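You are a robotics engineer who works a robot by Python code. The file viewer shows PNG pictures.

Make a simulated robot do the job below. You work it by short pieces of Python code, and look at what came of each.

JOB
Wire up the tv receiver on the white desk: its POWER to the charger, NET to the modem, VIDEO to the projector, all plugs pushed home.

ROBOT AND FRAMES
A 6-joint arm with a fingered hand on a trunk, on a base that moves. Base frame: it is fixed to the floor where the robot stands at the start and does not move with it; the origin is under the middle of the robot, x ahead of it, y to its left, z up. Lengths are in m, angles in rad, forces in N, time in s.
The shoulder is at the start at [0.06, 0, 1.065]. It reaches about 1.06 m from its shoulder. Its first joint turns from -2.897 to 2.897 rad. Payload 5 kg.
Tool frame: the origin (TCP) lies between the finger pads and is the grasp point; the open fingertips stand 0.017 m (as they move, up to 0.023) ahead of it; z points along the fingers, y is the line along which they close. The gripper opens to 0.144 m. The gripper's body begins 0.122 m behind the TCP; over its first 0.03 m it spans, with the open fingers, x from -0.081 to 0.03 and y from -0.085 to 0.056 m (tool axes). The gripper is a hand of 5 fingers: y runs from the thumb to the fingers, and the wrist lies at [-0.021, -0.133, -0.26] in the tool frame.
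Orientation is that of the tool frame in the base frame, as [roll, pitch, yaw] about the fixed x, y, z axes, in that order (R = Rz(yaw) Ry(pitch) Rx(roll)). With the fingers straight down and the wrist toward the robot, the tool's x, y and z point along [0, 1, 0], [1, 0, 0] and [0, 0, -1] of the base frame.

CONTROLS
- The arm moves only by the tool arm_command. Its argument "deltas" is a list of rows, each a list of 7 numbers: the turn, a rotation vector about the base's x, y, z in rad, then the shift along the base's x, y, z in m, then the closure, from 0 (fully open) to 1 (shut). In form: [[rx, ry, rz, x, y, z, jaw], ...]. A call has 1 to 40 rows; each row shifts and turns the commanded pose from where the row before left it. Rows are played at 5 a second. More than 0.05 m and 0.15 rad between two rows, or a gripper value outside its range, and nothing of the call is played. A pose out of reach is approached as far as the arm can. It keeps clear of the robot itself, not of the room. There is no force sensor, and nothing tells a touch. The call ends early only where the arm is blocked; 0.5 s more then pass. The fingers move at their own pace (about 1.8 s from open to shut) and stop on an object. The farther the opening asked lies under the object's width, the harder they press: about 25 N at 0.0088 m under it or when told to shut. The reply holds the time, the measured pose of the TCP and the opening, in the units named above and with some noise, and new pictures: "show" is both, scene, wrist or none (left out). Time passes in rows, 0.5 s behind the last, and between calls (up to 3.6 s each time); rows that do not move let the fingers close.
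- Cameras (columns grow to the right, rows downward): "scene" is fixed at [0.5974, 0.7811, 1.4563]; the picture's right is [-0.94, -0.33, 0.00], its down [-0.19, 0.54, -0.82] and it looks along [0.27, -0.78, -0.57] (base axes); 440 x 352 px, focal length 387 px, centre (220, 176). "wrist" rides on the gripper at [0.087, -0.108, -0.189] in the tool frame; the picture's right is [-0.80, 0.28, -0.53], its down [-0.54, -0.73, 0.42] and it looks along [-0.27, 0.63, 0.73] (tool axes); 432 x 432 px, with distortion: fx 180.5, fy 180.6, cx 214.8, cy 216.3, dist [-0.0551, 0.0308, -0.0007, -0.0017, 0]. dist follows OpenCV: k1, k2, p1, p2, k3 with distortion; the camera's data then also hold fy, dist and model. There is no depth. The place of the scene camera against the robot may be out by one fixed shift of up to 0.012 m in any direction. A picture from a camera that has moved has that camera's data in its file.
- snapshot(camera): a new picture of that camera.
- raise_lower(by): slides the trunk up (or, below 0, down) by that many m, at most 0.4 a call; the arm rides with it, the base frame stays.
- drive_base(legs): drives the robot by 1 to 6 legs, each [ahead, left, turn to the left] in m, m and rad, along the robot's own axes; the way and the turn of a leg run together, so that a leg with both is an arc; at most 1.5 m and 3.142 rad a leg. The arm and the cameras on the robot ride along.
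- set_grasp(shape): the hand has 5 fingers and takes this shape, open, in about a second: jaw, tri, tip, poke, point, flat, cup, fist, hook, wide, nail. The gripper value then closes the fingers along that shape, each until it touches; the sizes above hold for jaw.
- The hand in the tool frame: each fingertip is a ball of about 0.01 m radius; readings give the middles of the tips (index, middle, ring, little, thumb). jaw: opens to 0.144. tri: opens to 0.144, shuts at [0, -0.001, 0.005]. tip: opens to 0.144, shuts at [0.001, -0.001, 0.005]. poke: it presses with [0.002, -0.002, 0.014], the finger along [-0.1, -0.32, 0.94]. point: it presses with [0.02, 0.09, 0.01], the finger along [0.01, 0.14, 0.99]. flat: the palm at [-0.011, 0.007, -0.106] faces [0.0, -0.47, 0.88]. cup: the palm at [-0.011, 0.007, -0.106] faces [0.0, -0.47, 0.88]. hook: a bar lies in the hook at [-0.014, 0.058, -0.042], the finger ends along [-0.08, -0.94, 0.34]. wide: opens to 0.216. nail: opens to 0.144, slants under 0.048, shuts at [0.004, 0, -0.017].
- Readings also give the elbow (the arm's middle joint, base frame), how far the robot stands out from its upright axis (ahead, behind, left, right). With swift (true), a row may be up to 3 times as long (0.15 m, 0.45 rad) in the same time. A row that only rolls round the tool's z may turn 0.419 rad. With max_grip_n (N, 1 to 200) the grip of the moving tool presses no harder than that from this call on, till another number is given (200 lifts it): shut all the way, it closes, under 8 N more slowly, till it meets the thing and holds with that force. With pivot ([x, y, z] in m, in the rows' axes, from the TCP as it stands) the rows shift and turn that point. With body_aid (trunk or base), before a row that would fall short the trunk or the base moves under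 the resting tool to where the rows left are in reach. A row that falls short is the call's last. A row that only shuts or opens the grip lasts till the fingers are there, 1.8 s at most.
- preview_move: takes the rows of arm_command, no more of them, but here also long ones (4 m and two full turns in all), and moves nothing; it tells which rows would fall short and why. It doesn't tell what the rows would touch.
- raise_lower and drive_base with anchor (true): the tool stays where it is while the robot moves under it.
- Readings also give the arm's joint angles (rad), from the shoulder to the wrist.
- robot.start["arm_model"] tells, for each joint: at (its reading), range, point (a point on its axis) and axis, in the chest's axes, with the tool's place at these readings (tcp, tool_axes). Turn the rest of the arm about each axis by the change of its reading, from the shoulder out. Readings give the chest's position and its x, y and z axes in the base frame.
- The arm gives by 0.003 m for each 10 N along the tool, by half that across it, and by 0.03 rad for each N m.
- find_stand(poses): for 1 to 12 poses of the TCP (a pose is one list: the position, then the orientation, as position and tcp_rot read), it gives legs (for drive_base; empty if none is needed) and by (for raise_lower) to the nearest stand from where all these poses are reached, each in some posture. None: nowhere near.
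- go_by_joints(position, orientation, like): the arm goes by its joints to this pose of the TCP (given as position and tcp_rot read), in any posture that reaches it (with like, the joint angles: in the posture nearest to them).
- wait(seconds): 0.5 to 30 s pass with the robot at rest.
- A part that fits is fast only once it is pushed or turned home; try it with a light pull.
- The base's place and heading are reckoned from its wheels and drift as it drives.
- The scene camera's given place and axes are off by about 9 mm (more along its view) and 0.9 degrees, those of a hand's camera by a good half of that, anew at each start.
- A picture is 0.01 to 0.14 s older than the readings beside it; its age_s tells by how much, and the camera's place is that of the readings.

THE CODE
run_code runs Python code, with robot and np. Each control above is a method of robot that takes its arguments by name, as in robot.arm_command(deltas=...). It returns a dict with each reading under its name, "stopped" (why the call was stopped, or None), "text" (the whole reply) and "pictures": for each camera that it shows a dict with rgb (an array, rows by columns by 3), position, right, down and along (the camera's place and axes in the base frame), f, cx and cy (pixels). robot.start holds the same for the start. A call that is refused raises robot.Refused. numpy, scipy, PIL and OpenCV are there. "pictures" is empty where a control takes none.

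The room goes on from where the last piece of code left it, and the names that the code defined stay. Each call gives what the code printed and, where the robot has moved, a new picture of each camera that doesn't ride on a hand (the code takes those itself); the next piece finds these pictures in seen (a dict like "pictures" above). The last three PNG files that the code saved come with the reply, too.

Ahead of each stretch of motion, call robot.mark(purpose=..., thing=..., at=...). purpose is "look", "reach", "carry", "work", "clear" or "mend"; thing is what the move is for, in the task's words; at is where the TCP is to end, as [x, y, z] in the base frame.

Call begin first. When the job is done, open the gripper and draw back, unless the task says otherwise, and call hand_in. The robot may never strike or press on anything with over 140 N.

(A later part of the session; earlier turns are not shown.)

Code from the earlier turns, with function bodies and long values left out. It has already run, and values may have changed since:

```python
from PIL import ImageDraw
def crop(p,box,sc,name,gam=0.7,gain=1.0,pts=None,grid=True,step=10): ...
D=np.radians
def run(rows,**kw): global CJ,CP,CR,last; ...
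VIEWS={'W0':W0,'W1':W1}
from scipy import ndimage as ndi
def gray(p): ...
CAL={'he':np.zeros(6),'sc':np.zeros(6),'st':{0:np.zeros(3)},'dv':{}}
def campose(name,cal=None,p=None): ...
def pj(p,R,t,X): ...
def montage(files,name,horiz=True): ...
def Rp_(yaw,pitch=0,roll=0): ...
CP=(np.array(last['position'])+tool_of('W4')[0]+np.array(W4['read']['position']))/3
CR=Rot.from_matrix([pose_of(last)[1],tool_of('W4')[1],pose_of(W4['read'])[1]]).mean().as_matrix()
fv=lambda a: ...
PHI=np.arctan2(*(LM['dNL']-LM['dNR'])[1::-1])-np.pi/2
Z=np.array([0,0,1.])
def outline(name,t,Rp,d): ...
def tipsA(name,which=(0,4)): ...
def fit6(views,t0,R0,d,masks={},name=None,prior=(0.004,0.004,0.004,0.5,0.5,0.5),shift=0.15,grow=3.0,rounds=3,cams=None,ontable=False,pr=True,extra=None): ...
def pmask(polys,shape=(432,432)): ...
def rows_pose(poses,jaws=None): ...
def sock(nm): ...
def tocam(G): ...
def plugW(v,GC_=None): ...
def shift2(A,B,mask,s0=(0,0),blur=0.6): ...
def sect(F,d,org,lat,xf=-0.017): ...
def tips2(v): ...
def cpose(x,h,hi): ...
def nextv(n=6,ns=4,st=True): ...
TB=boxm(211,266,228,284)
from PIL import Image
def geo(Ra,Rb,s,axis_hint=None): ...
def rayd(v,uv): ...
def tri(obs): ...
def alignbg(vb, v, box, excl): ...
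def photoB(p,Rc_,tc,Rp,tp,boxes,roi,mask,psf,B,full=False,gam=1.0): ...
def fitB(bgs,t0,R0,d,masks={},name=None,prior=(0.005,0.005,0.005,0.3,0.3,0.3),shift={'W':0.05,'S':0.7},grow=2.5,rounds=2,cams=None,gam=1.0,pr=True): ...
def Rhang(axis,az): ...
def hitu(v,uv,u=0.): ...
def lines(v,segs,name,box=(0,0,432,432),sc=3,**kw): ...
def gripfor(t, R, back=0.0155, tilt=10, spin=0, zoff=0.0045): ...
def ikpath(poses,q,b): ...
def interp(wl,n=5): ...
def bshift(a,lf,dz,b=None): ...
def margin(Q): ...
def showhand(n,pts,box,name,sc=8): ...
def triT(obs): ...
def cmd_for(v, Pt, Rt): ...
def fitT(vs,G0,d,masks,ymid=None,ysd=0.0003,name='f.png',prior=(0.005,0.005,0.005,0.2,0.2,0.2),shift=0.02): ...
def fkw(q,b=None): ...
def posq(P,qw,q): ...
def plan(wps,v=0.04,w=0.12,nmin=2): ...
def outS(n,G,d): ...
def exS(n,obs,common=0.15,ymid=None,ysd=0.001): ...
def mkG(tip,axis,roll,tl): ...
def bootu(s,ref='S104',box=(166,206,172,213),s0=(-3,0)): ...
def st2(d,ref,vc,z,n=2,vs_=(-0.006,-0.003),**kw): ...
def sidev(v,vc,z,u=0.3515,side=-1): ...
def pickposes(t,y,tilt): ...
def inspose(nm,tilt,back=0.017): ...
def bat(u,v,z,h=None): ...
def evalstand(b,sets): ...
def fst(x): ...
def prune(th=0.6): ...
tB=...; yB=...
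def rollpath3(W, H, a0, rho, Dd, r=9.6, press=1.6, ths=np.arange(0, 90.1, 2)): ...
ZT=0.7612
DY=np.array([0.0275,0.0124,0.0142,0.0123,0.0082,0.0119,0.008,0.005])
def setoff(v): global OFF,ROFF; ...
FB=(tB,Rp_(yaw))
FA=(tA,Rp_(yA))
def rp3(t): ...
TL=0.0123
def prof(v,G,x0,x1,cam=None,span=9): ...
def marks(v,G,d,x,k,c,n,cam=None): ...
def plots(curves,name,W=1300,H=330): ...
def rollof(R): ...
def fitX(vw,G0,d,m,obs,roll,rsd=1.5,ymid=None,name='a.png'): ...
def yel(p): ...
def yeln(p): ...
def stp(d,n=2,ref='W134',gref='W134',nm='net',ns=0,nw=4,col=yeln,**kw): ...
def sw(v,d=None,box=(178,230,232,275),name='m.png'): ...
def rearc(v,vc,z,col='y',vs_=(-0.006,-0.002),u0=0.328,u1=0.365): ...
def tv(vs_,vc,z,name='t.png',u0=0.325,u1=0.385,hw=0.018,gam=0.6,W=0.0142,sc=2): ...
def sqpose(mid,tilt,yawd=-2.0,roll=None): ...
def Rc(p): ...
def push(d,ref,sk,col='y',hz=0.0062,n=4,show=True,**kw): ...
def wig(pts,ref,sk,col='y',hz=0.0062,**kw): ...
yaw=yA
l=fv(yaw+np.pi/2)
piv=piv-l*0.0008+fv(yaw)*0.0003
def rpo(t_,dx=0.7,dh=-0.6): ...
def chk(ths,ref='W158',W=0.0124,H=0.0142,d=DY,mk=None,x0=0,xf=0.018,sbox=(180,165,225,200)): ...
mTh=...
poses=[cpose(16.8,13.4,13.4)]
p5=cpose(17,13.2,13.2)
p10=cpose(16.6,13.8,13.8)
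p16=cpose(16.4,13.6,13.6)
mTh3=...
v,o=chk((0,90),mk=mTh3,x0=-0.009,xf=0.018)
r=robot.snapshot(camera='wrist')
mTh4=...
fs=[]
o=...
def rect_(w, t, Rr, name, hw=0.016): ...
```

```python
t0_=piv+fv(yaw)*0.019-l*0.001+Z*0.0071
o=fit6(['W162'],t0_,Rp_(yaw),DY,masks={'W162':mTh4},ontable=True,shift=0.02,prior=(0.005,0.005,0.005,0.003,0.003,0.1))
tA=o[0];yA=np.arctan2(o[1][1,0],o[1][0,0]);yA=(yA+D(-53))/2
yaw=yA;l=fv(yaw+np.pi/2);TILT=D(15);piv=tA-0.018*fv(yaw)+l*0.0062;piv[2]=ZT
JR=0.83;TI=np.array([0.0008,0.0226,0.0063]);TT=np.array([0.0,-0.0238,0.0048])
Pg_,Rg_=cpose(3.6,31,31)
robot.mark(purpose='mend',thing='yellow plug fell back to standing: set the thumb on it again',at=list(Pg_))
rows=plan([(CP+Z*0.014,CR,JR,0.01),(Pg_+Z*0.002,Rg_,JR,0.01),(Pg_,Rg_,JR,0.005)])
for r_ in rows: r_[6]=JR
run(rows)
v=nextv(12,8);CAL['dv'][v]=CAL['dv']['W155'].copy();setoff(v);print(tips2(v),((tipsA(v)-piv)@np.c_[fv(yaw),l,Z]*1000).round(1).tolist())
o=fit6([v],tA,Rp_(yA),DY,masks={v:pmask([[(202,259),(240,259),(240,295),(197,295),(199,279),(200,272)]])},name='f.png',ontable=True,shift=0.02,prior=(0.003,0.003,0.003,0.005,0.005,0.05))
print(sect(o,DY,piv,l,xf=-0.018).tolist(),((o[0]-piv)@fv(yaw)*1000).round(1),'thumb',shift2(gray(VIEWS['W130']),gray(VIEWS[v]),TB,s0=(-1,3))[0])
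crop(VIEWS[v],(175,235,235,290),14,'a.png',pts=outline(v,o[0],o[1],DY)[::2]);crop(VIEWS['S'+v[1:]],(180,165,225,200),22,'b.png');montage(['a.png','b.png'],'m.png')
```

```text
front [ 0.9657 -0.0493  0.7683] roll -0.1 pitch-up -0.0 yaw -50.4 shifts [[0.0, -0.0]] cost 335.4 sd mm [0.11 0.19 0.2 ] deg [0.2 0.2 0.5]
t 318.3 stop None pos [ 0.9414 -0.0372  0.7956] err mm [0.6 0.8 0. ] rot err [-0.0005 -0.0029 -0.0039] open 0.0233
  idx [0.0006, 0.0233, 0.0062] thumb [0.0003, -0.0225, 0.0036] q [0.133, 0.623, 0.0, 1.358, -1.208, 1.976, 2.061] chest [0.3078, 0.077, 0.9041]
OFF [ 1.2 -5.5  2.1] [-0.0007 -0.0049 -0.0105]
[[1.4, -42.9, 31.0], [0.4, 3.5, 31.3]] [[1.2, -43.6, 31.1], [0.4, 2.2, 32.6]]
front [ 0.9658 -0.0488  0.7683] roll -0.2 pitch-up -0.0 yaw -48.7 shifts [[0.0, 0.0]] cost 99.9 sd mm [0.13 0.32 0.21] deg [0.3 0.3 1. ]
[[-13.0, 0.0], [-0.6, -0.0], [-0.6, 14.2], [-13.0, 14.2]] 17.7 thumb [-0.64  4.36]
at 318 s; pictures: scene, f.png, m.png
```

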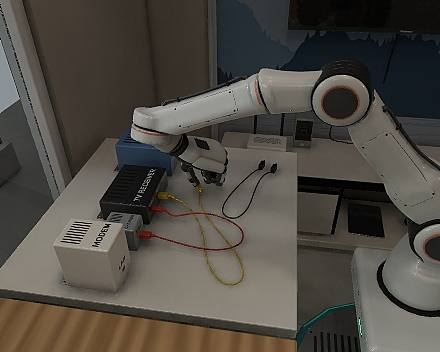

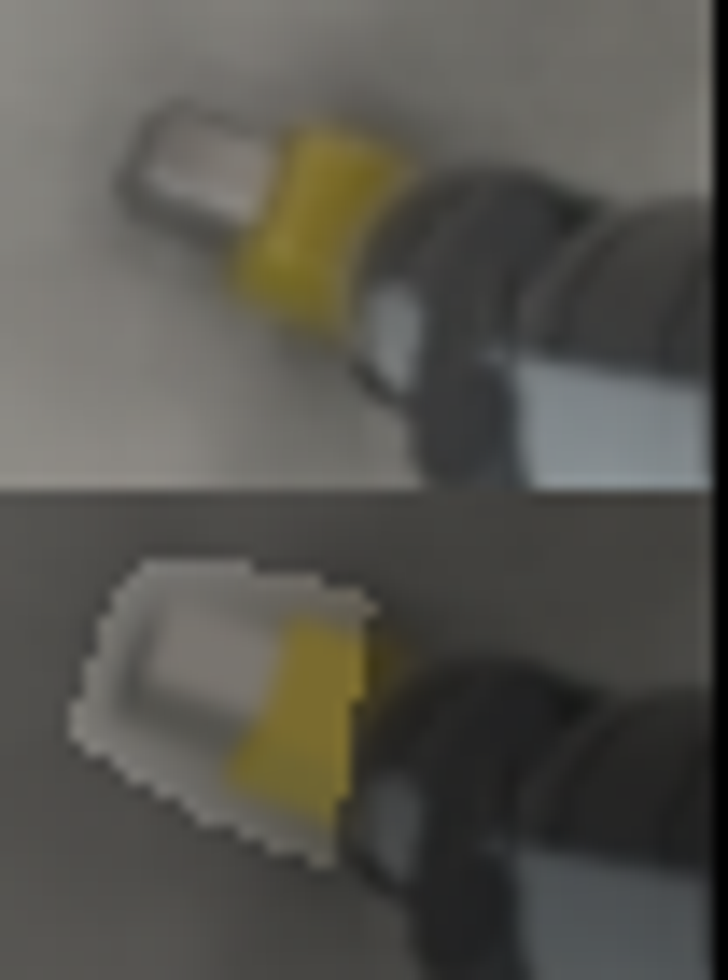

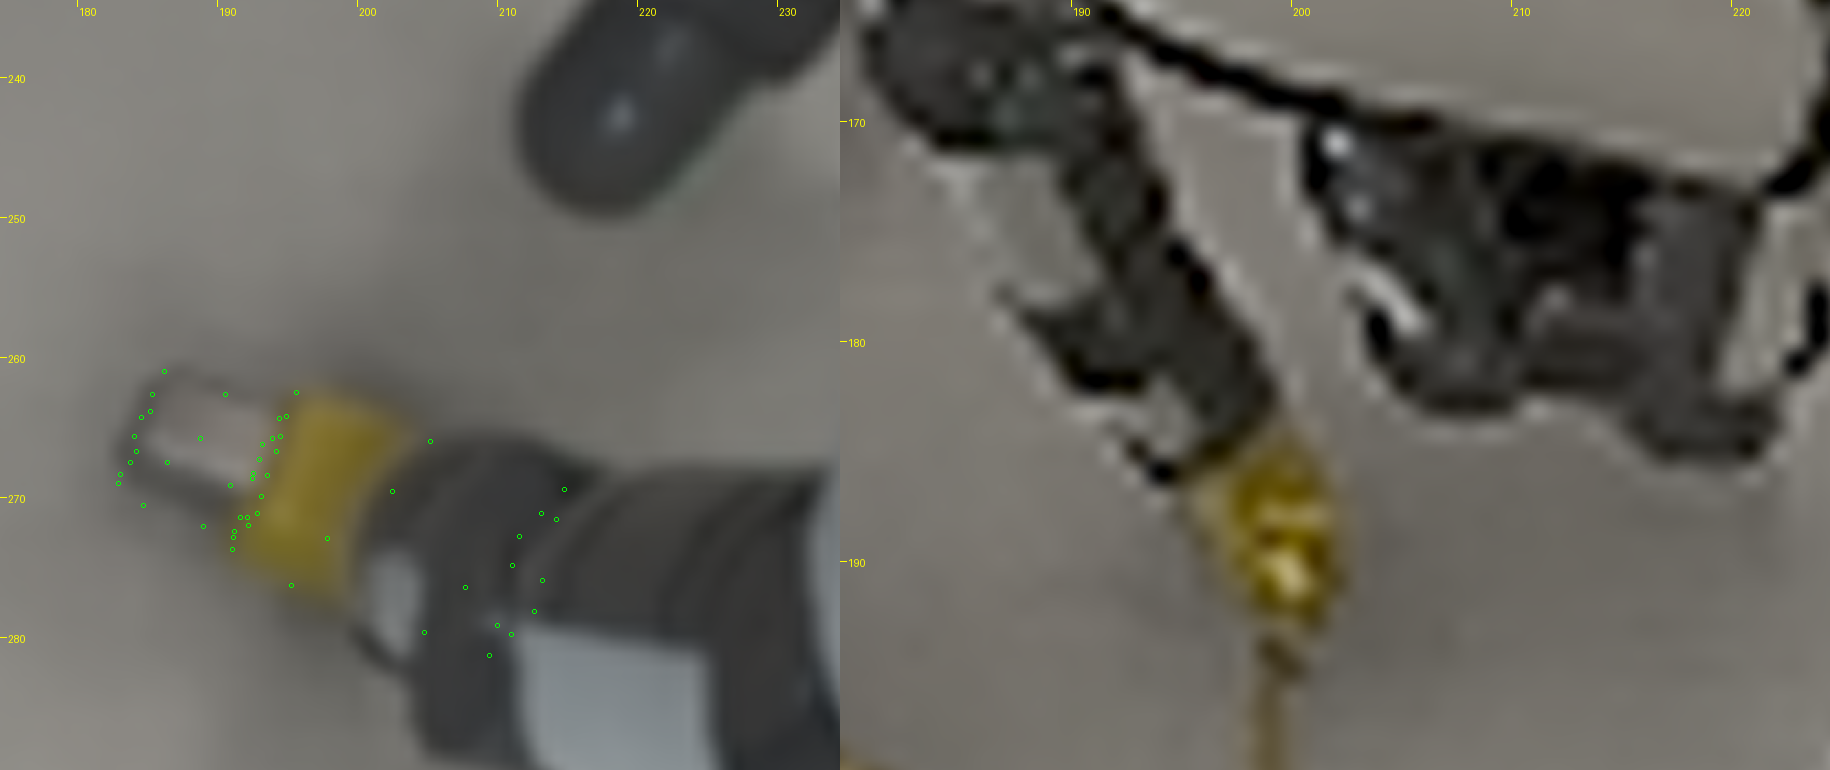

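```python
piv=piv-l*0.0003
def rpo(t_,dx=0.4,dh=-0.6): a=rp3(t_);return cpose(a[0]+dx,a[1]+dh,max(a[1]+dh,13.2))
poses=[cpose(3.3,26.5,26.5),cpose(3.3,23.5,23.5),cpose(3.3,21.6,21.6)]+[rpo(t_) for t_ in (4,12,21,30,39,48,56,64,72,79)]+[cpose(21.5,12.4,13.2)]
robot.mark(purpose='work',thing='roll the yellow plug onto its flat side',at=list(poses[-1][0]))
run(rows_pose(poses,[JR]*len(poses)))
v=nextv(12,8);CAL['dv'][v]=CAL['dv']['W155'].copy();print(tips2(v),((tipsA(v)-piv)@np.c_[fv(yaw),l,Z]*1000).round(1).tolist())
crop(VIEWS[v],(175,230,235,285),14,'a.png');crop(VIEWS['S'+v[1:]],(180,165,225,200),22,'b.png',gam=0.6);montage(['a.png','b.png'],'m.png')
rect_(v,piv+fv(yaw)*0.018+l*0.004+Z*0.0062,Rp_(yaw),'r.png')
```

```text
t 321.6 stop None pos [ 0.9568 -0.0263  0.7787] err mm [2.2 0.4 1.5] rot err [-0.0044 -0.0042  0.0014] open 0.0233
  idx [0.0006, 0.0233, 0.0062] thumb [0.0006, -0.0208, 0.0036] q [0.112, 0.7, 0.0, 1.286, -1.232, 2.007, 2.051] chest [0.3075, 0.0771, 0.9041]
[[1.8, -24.9, 13.7], [0.6, 21.5, 12.8]] [[1.6, -25.6, 13.7], [0.8, 18.5, 14.3]]
at 322 s; pictures: scene, m.png, r.png
```

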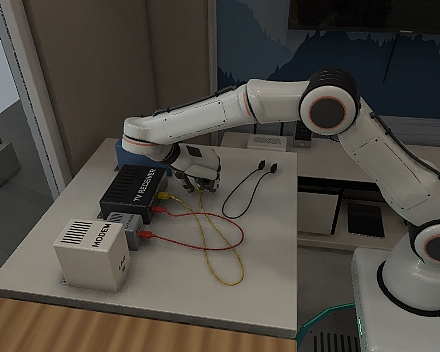

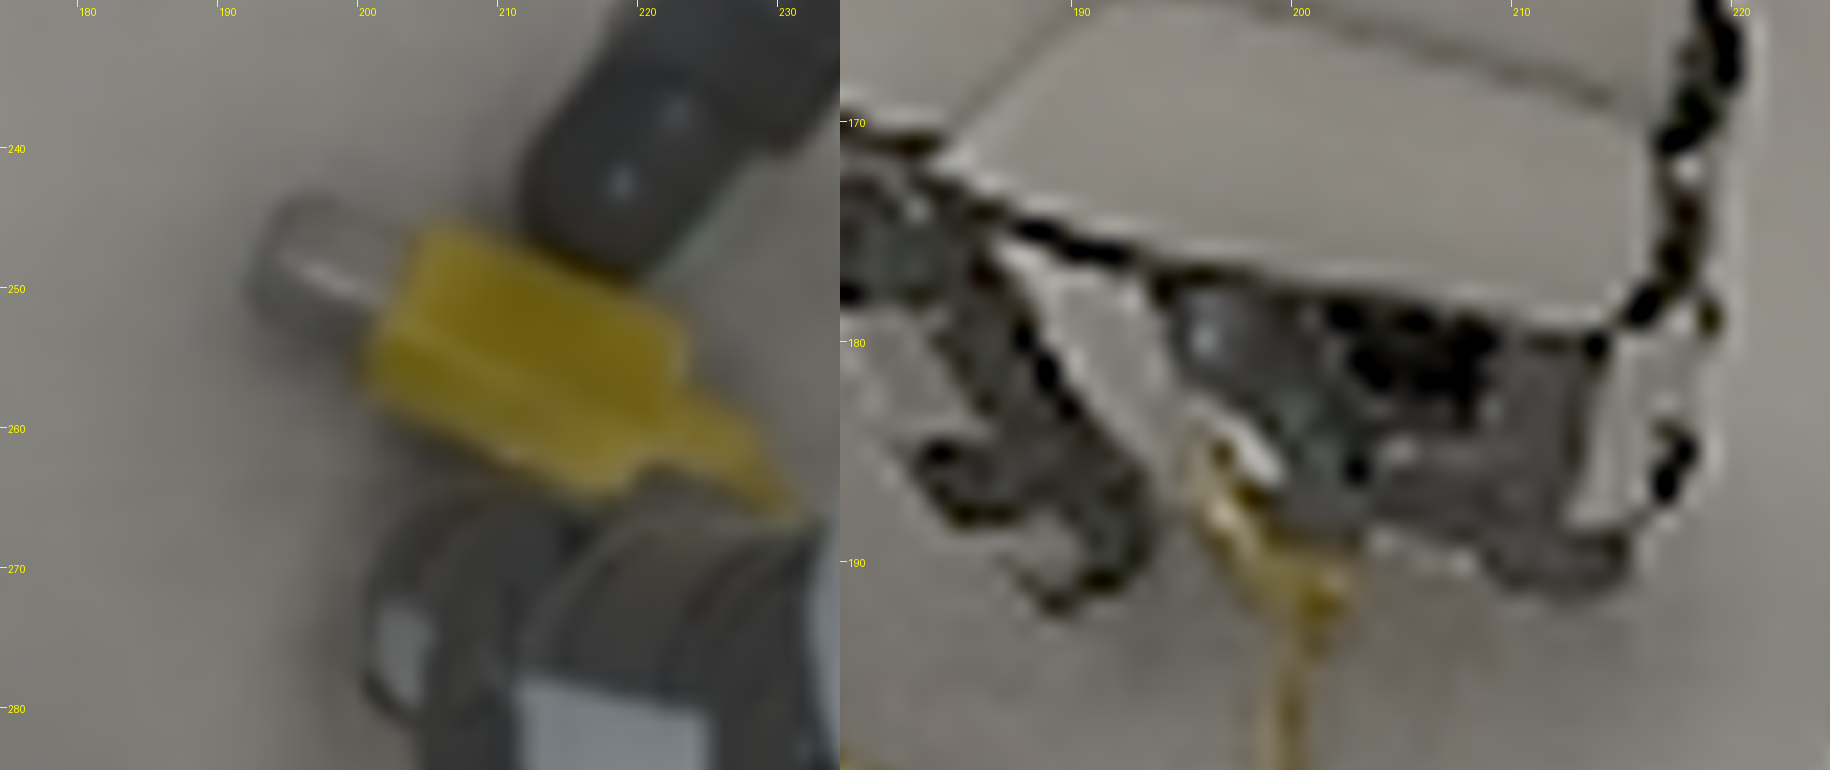

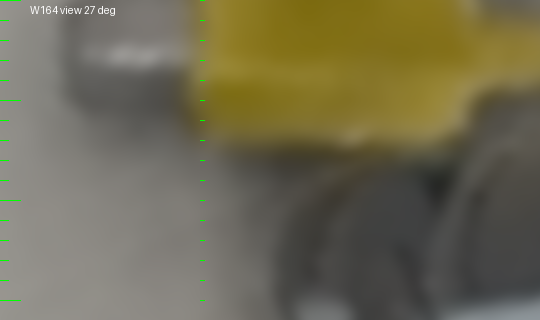

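```python
mk=pmask([[(200,274),(203,268),(209,265),(216,266),(222,267.5),(240,267),(240,290),(200,290)],[(210,232),(240,232),(240,241),(220,249.5),(214,248.5),(210,244)]])
fs=[]
for th0,z0 in ((0,0.0071),(90,0.0062)):
    t0_=piv+fv(yaw)*0.016-l*0.007+Z*z0;R0_=Rp_(yaw,0,-D(th0))
    o=fit6(['W164'],t0_,R0_,DY,masks={'W164':mk},name='f%d.png'%th0,ontable=True,shift=0.02,prior=(0.005,0.005,0.005,0.05,0.02,0.1));fs.append('f%d.png'%th0)
    print('   ',th0,sect(o,DY,piv,l).tolist(),((o[0]-piv)@fv(yaw)*1000).round(1))
montage(fs,'f.png')
rect_('W164',o[0],o[1],'a.png');rect_('W162',np.array([0.9657,-0.0493,0.7683]),Rp_(D(-50.4)),'b.png');rect_('W153',sock('net'),Rp_(PHI),'c.png');montage(['a.png','b.png','c.png'],'m.png')
oB=FB;print(oB)
```

```text
front [ 0.9637 -0.0484  0.7688] roll -4.9 pitch-up -0.4 yaw -51.5 shifts [[0.0, -0.0]] cost 271.5 sd mm [0.13 0.17 0.25] deg [1.1 0.5 0.5]
    0 [[-13.8, 1.2], [-1.4, 0.2], [-0.2, 14.3], [-12.5, 15.4]] 16.1
front [ 0.9626 -0.049   0.7686] roll -89.0 pitch-up 2.3 yaw -52.1 shifts [[-0.0, 0.0]] cost 266.5 sd mm [0.14 0.35 0.23] deg [1.4 0.7 1.2]
    90 [[-15.3, 12.8], [-15.1, 0.4], [-0.9, 0.6], [-1.1, 13.0]] 15.8
(array([ 0.98879493, -0.03424284,  0.76844692]), array([[ 0.59622487,  0.80281748,  0.        ],
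       [-0.80281748,  0.59622487, -0.        ],
       [-0.        ,  0.        ,  1.        ]]))
at 322 s; pictures: f.png, m.png
```

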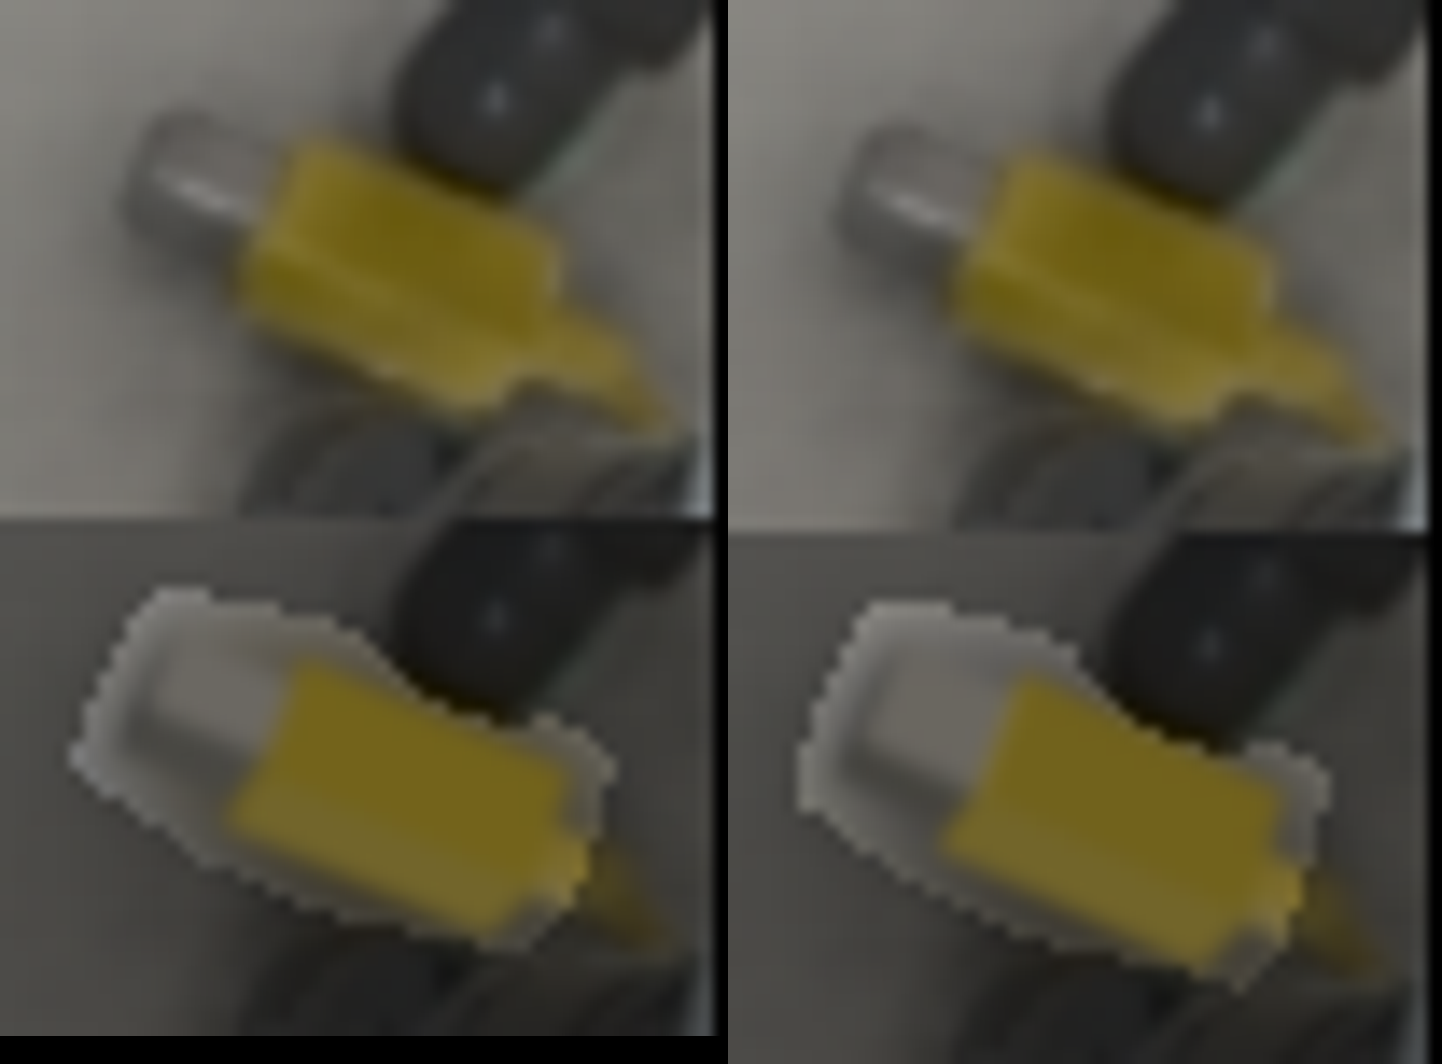

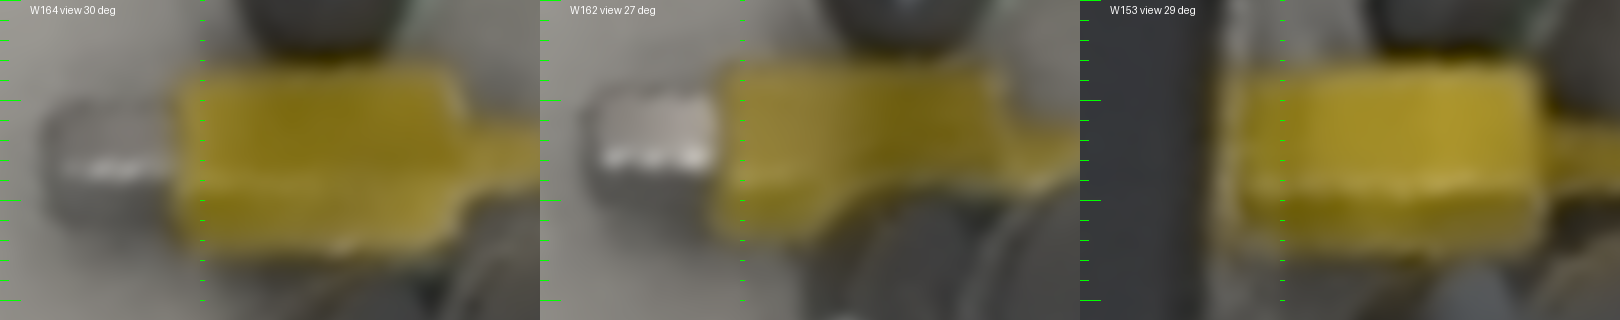

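```python
o=fit6(['W164'],piv+fv(yaw)*0.016-l*0.007+Z*0.0071,Rp_(yaw),DY,masks={'W164':mk},ontable=True,shift=0.02,prior=(0.005,0.005,0.005,0.003,0.003,0.1))
print(sect(o,DY,piv,l).tolist())
tA=o[0];piv=tA-0.018*fv(yaw)+l*0.0062;piv[2]=ZT
pts=[(20,19),(14,27),(7,30),(3.3,28),(3.3,24.5),(3.3,21.8),(4.3,21.3),(5.9,21.0),(7.9,20.4),(10.1,19.7),(12.3,19.2),(14.5,18.8),(16.7,18.5),(19,18.3),(22,18.2),(26,17),(29.5,14.2)]
poses=[cpose(x_,h_,h_) for x_,h_ in pts]
robot.mark(purpose='mend',thing='roll the yellow plug onto its flat side, easing off past the tipping point',at=list(poses[-1][0]))
run(rows_pose(poses,[JR]*len(poses)))
v=nextv(12,8);CAL['dv'][v]=CAL['dv']['W155'].copy();print(tips2(v),((tipsA(v)-piv)@np.c_[fv(yaw),l,Z]*1000).round(1).tolist())
crop(VIEWS[v],(175,230,235,285),14,'a.png');crop(VIEWS['S'+v[1:]],(180,165,225,200),22,'b.png',gam=0.6);montage(['a.png','b.png'],'m.png')
rect_(v,piv+fv(yaw)*0.018+l*0.006+Z*0.0062,Rp_(yaw),'r.png',hw=0.022)
```

```text
front [ 0.9636 -0.0484  0.7683] roll -0.1 pitch-up -0.0 yaw -50.3 shifts [[0.0, -0.0]] cost 284.4 sd mm [0.13 0.15 0.2 ] deg [0.2 0.2 0.4]
[[-13.6, 0.1], [-1.2, 0.0], [-1.2, 14.2], [-13.6, 14.3]]
t 325.5 stop None pos [ 0.9598 -0.0186  0.7782] err mm [ 0.9  2.1 -0.4] rot err [-0.003   0.0006  0.0013] open 0.0239
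  idx [0.0006, 0.0233, 0.0062] thumb [-0.0004, -0.0234, 0.0049] q [0.105, 0.702, 0.0, 1.276, -1.218, 2.005, 2.054] chest [0.3078, 0.0771, 0.9041]
[[1.6, -16.3, 14.2], [0.2, 30.1, 14.0]] [[1.4, -17.0, 14.3], [-0.1, 29.7, 13.8]]
at 325 s; pictures: scene, m.png, r.png
```

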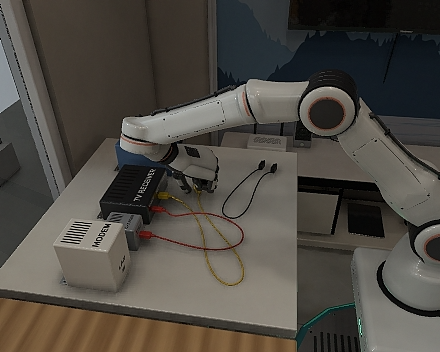

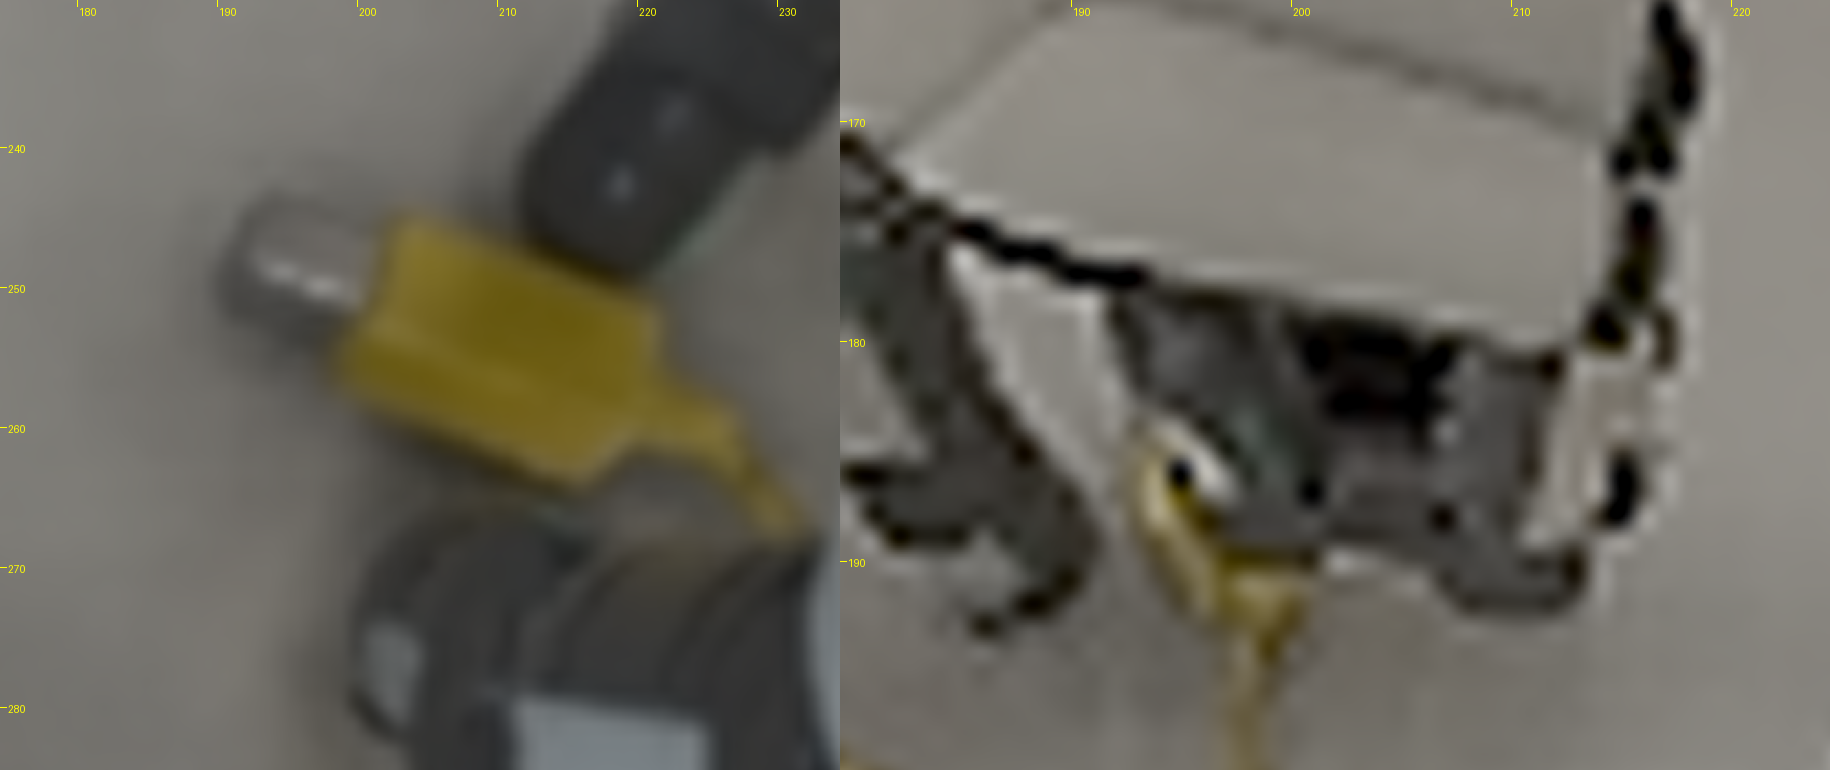

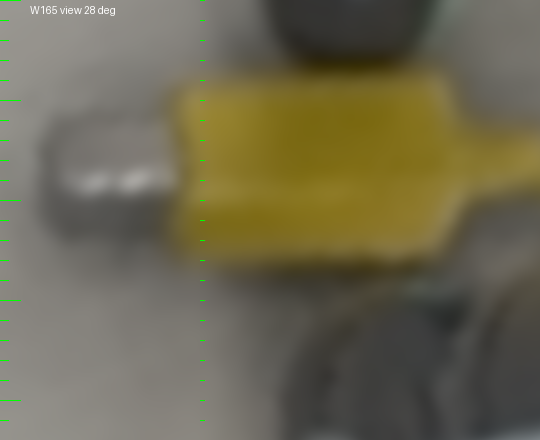

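```python
t5=piv+fv(yaw)*0.018+Z*0.0071
fs=[]
for i,(w,t_,R_) in enumerate([('W129',tB,Rp_(yB)),('W129',FA[0],FA[1]),('W130',tB,Rp_(yB)),('W131',*plugW('W131',tocam(mkG((30.1,1.7,13.85),(0.98,0.04,0.19),12.3,TL)))),('W133',*plugW('W133',tocam(mkG((30.1,1.7,13.85),(0.98,0.04,0.19),12.3,TL)))),('W134',*plugW('W134',tocam(mkG((30.5,0.85,13.85),(0.98,0.04,0.19),12.3,TL)))),('W163',np.array([0.9658,-0.0488,0.7683]),Rp_(D(-50))),('W164',np.array([0.9636,-0.0484,0.7683]),Rp_(D(-50.3))),('W165',t5,Rp_(yaw))]):
    rect_(w,t_,R_,'r%d.png'%i);fs.append('r%d.png'%i)
for k in range(3): montage(fs[3*k:3*k+3],'q%d.png'%k)
montage(['q0.png','q1.png','q2.png'],'m.png',False)
```

```text
at 325 s; pictures: m.png
```

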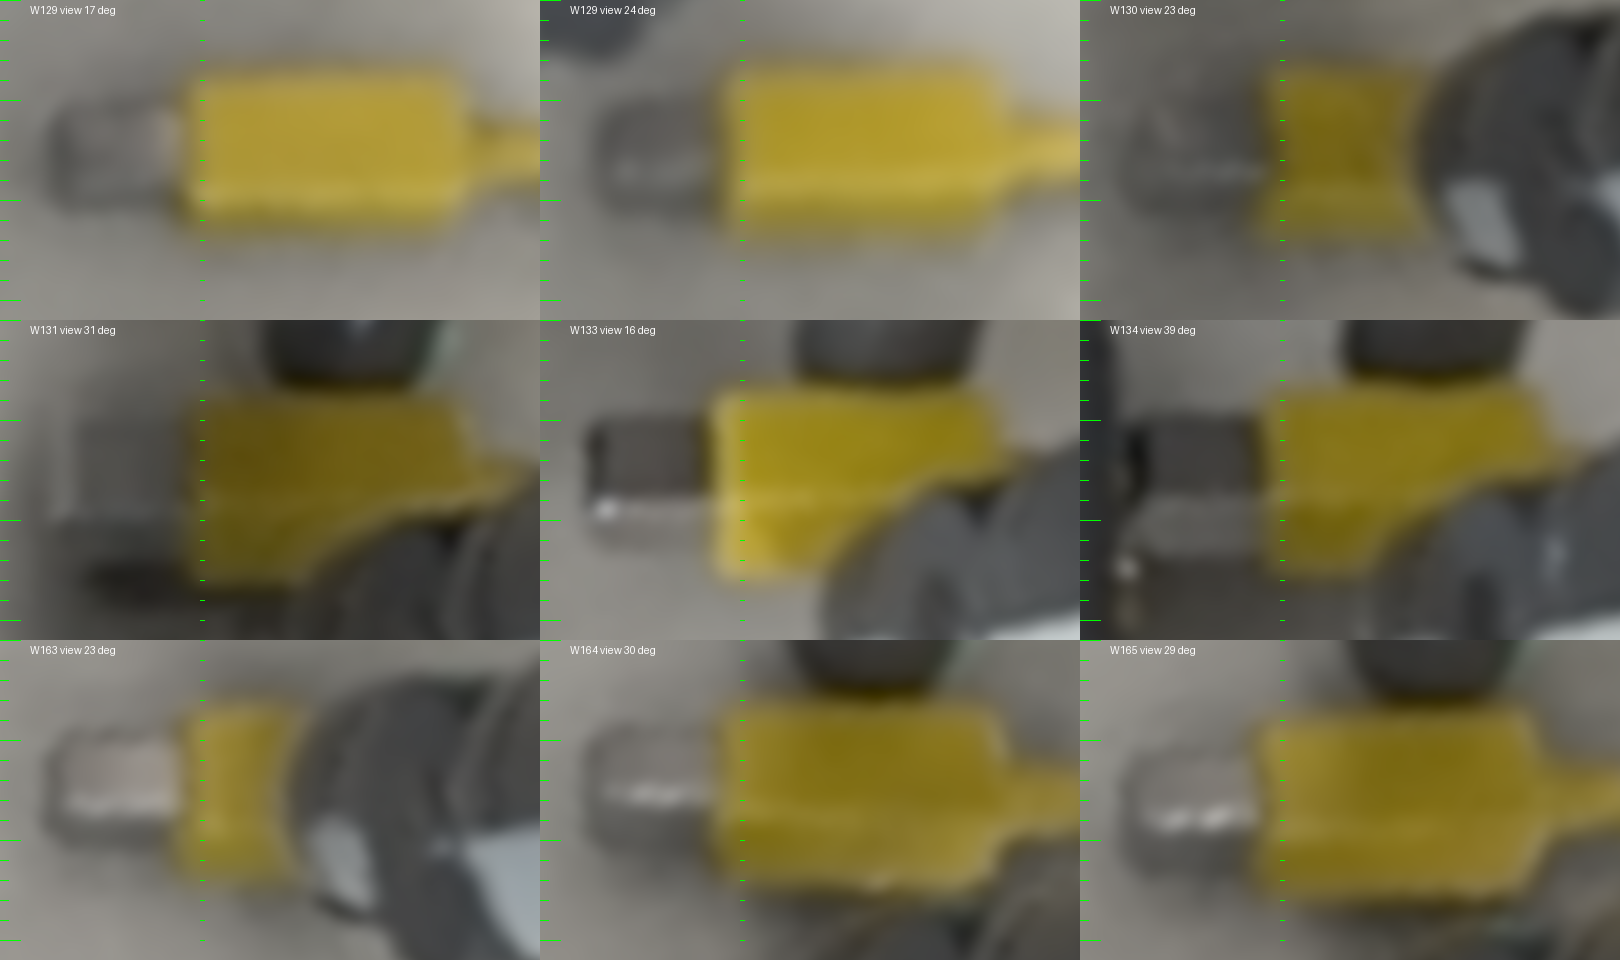

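```python
o=fit6(['W165'],t5,Rp_(yaw),DY,masks={'W165':mk},ontable=True,shift=0.02,prior=(0.005,0.005,0.005,0.003,0.003,0.1))
print(sect(o,DY,piv,l).tolist(),((o[0]-piv)@fv(yaw)*1000).round(1))
tA=o[0];piv=tA-0.018*fv(yaw)+l*0.0058;piv[2]=ZT;print(tips2('W165'))
pts=[(21,20),(14,27.5),(7,30),(3.3,28),(3.3,24.5),(3.3,21.8),(4.3,21.3),(5.9,21.0),(7.9,20.4),(10.1,19.7),(12.0,18.9)]
poses=[cpose(x_,h_,h_) for x_,h_ in pts]
robot.mark(purpose='mend',thing='roll the yellow plug and catch it before it springs back',at=list(cpose(20,14,14)[0]))
run(rows_pose(poses,[JR]*len(poses)))
mk5=pmask([[(199,274),(202,268),(208,265),(216,266),(222,267.5),(240,267),(240,290),(199,290)],[(209,232),(240,232),(240,241),(220,251.5),(213,250.5),(209,245)]])
v,o=chk((5,50),ref='W163',mk=mk5)
print(((tipsA(v)-piv)@np.c_[fv(yaw),l,Z]*1000).round(1).tolist())
```

```text
front [ 0.9704 -0.0435  0.7683] roll -0.1 pitch-up -0.0 yaw -47.3 shifts [[0.0, -0.0]] cost 302.5 sd mm [0.12 0.15 0.2 ] deg [0.2 0.2 0.4]
[[-5.4, 0.1], [7.0, 0.0], [7.0, 14.2], [-5.3, 14.3]] 18.3
[[1.3, -24.2, 14.2], [-0.1, 22.2, 14.0]]
t 328.1 stop None pos [ 0.953  -0.0247  0.7827] err mm [ 1.3  2.2 -0.6] rot err [-0.0014  0.0019  0.0003] open 0.0222
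  idx [0.0006, 0.0233, 0.0062] thumb [0.0002, -0.0243, 0.005] q [0.113, 0.675, 0.0, 1.309, -1.215, 1.991, 2.058] chest [0.3078, 0.0771, 0.904]
[[2.4, -33.5, 18.9], [1.1, 12.9, 18.7]] thumb px [-0.43 -0.3 ] idx [0.02 0.25]
front [ 0.972  -0.0427  0.7688] roll -4.2 pitch-up -2.8 yaw -39.4 shifts [[0.0, -0.0]] cost 336.4 sd mm [0.19 0.19 0.41] deg [1.4 1.4 0.7]
    5 [[-14.5, 1.8], [-2.4, 0.9], [-1.3, 15.0], [-13.3, 16.0]] 18.4
front [ 0.972  -0.0412  0.7687] roll -77.2 pitch-up -10.4 yaw -43.3 shifts [[0.0, 0.0]] cost 356.9 sd mm [0.14 0.2  0.42] deg [1.3 1.3 1.1]
    50 [[-13.8, 15.2], [-11.4, 3.3], [2.4, 6.4], [0.0, 18.3]] 17.2
[[2.2, -34.2, 19.0], [1.3, 13.4, 18.5]]
at 328 s; pictures: scene, f.png, m.png
```

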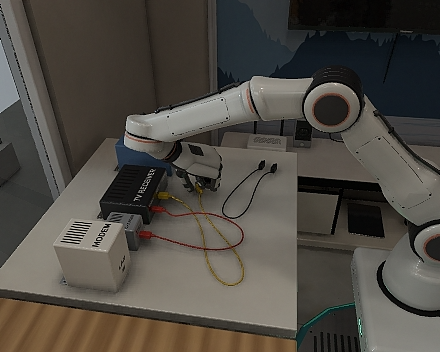

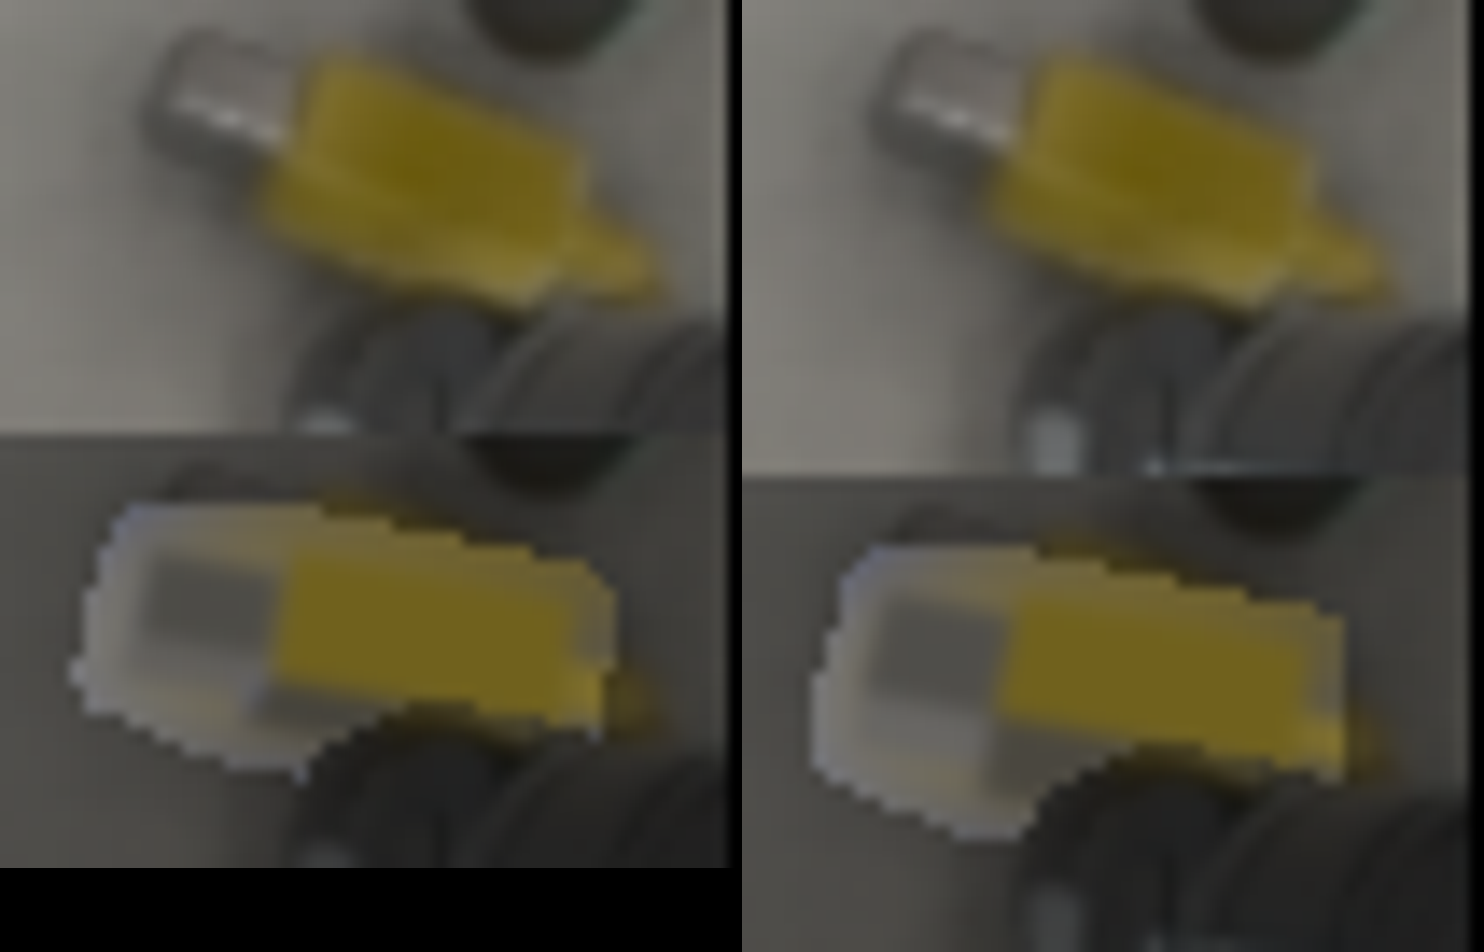

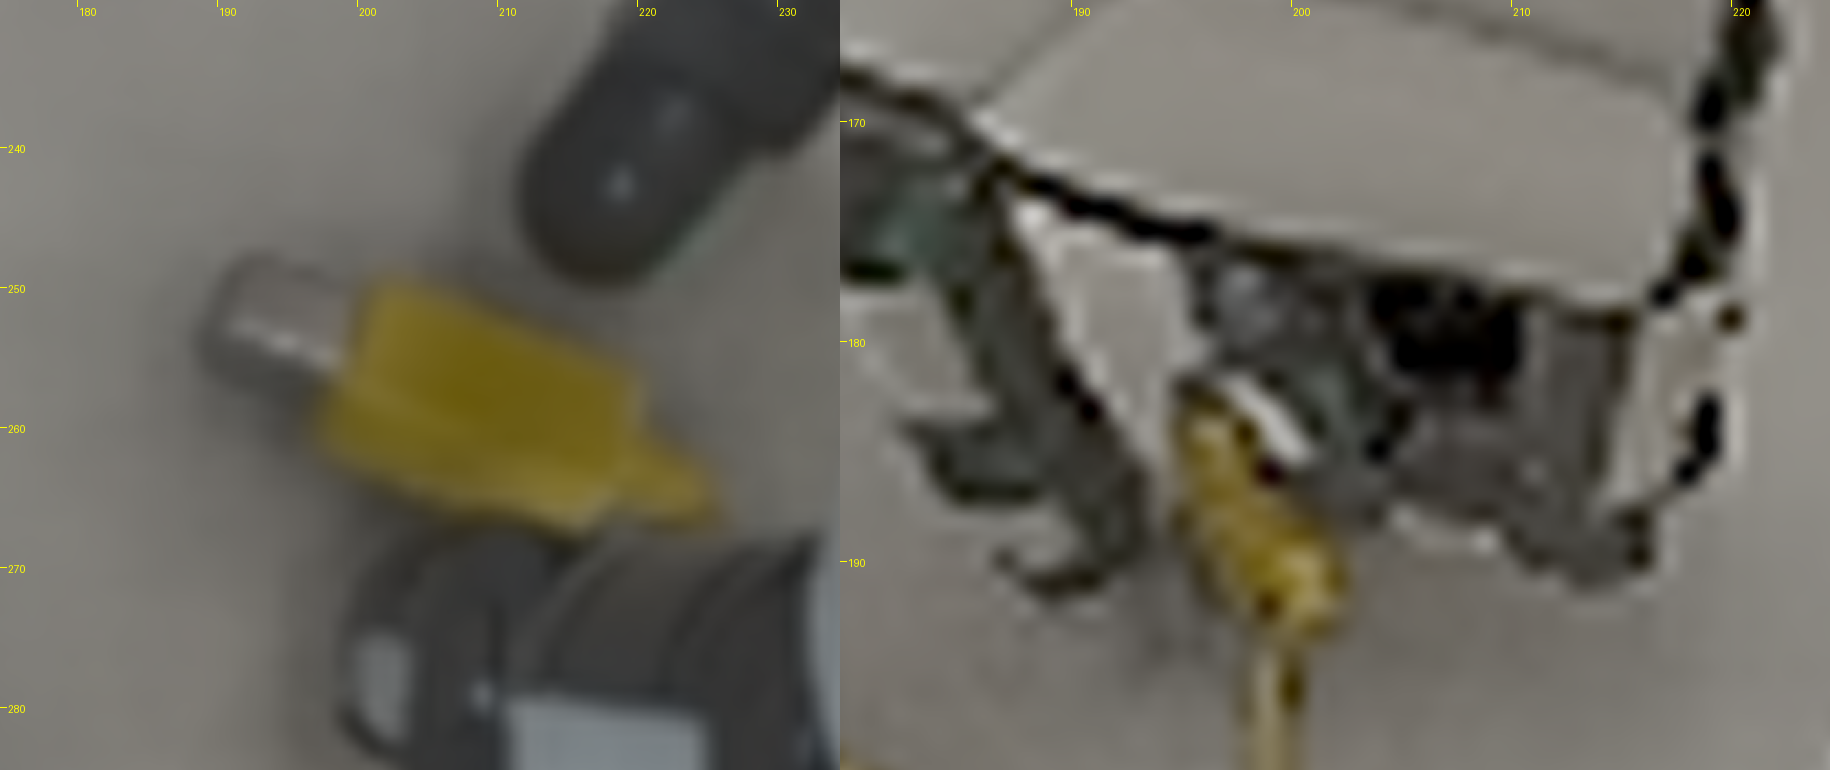

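```python
o=fit6(['W166'],piv+fv(yaw)*0.017-l*0.011+Z*0.0071,Rp_(yaw),DY,masks={'W166':mk5},ontable=True,shift=0.02,prior=(0.005,0.005,0.005,0.003,0.003,0.1))
print(sect(o,DY,piv,l).tolist(),((o[0]-piv)@fv(yaw)*1000).round(1))
tA=o[0];yaw=D(-51.5);l=fv(yaw+np.pi/2);piv=tA-0.017*fv(yaw)+l*0.0062;piv[2]=ZT;print(tips2('W166'))
TILT=D(4);Pg_,Rg_=cpose(2.5,31,30)
robot.mark(purpose='mend',thing='yellow plug slid aside: set the thumb on it with the hand upright',at=list(Pg_))
run(plan([(CP+Z*0.011-l*0.003,geo(CR,Rg_,0.4),JR,0.01),(Pg_+Z*0.0015,Rg_,JR,0.01),(Pg_,Rg_,JR,0.005)]))
v=nextv(12,8);CAL['dv'][v]=CAL['dv']['W155'].copy();setoff(v);print(tips2(v),((tipsA(v)-piv)@np.c_[fv(yaw),l,Z]*1000).round(1).tolist())
o=fit6([v],tA,Rp_(yaw),DY,masks={v:pmask([[(202,259),(240,259),(240,295),(197,295),(199,279),(200,272)]])},name='f.png',ontable=True,shift=0.02,prior=(0.003,0.003,0.003,0.005,0.005,0.05))
print(sect(o,DY,piv,l).tolist(),((o[0]-piv)@fv(yaw)*1000).round(1),'thumb',shift2(gray(VIEWS['W130']),gray(VIEWS[v]),TB,s0=(-1,3))[0])
crop(VIEWS[v],(175,235,235,290),14,'a.png',pts=outline(v,o[0],o[1],DY)[::2]);crop(VIEWS['S'+v[1:]],(180,165,225,200),22,'b.png');montage(['a.png','b.png'],'m.png')
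```

```text
front [ 0.9668 -0.0472  0.7683] roll -0.1 pitch-up -0.0 yaw -47.1 shifts [[0.0, 0.0]] cost 216.8 sd mm [0.13 0.16 0.2 ] deg [0.2 0.2 0.5]
[[-18.5, 0.0], [-6.1, 0.0], [-6.1, 14.2], [-18.4, 14.2]] 18.6
[[0.7, -28.8, 18.9], [-0.5, 17.7, 18.7]]
t 329.4 stop None pos [ 0.943  -0.0369  0.7945] err mm [ 1.   0.9 -0.6] rot err [-0.0029  0.0024  0.0012] open 0.0221
  idx [0.0006, 0.0233, 0.0062] thumb [0.0002, -0.0243, 0.005] q [0.192, 0.7, 0.0, 1.204, -1.197, 2.14, 1.768] chest [0.3078, 0.077, 0.9041]
OFF [ 0.9 -6.4  0.2] [-0.0014  0.     -0.0052]
[[1.7, -44.6, 28.2], [0.5, 1.8, 29.0]] [[1.5, -45.3, 28.3], [0.7, 2.3, 28.8]]
front [ 0.9668 -0.0481  0.7683] roll 0.0 pitch-up -0.0 yaw -49.2 shifts [[0.0, 0.0]] cost 71.4 sd mm [0.23 0.29 0.21] deg [0.3 0.3 1.1]
[[-13.6, -0.0], [-1.2, -0.0], [-1.2, 14.2], [-13.6, 14.2]] 17.7 thumb [-0.93  3.73]
at 329 s; pictures: scene, f.png, m.png
```

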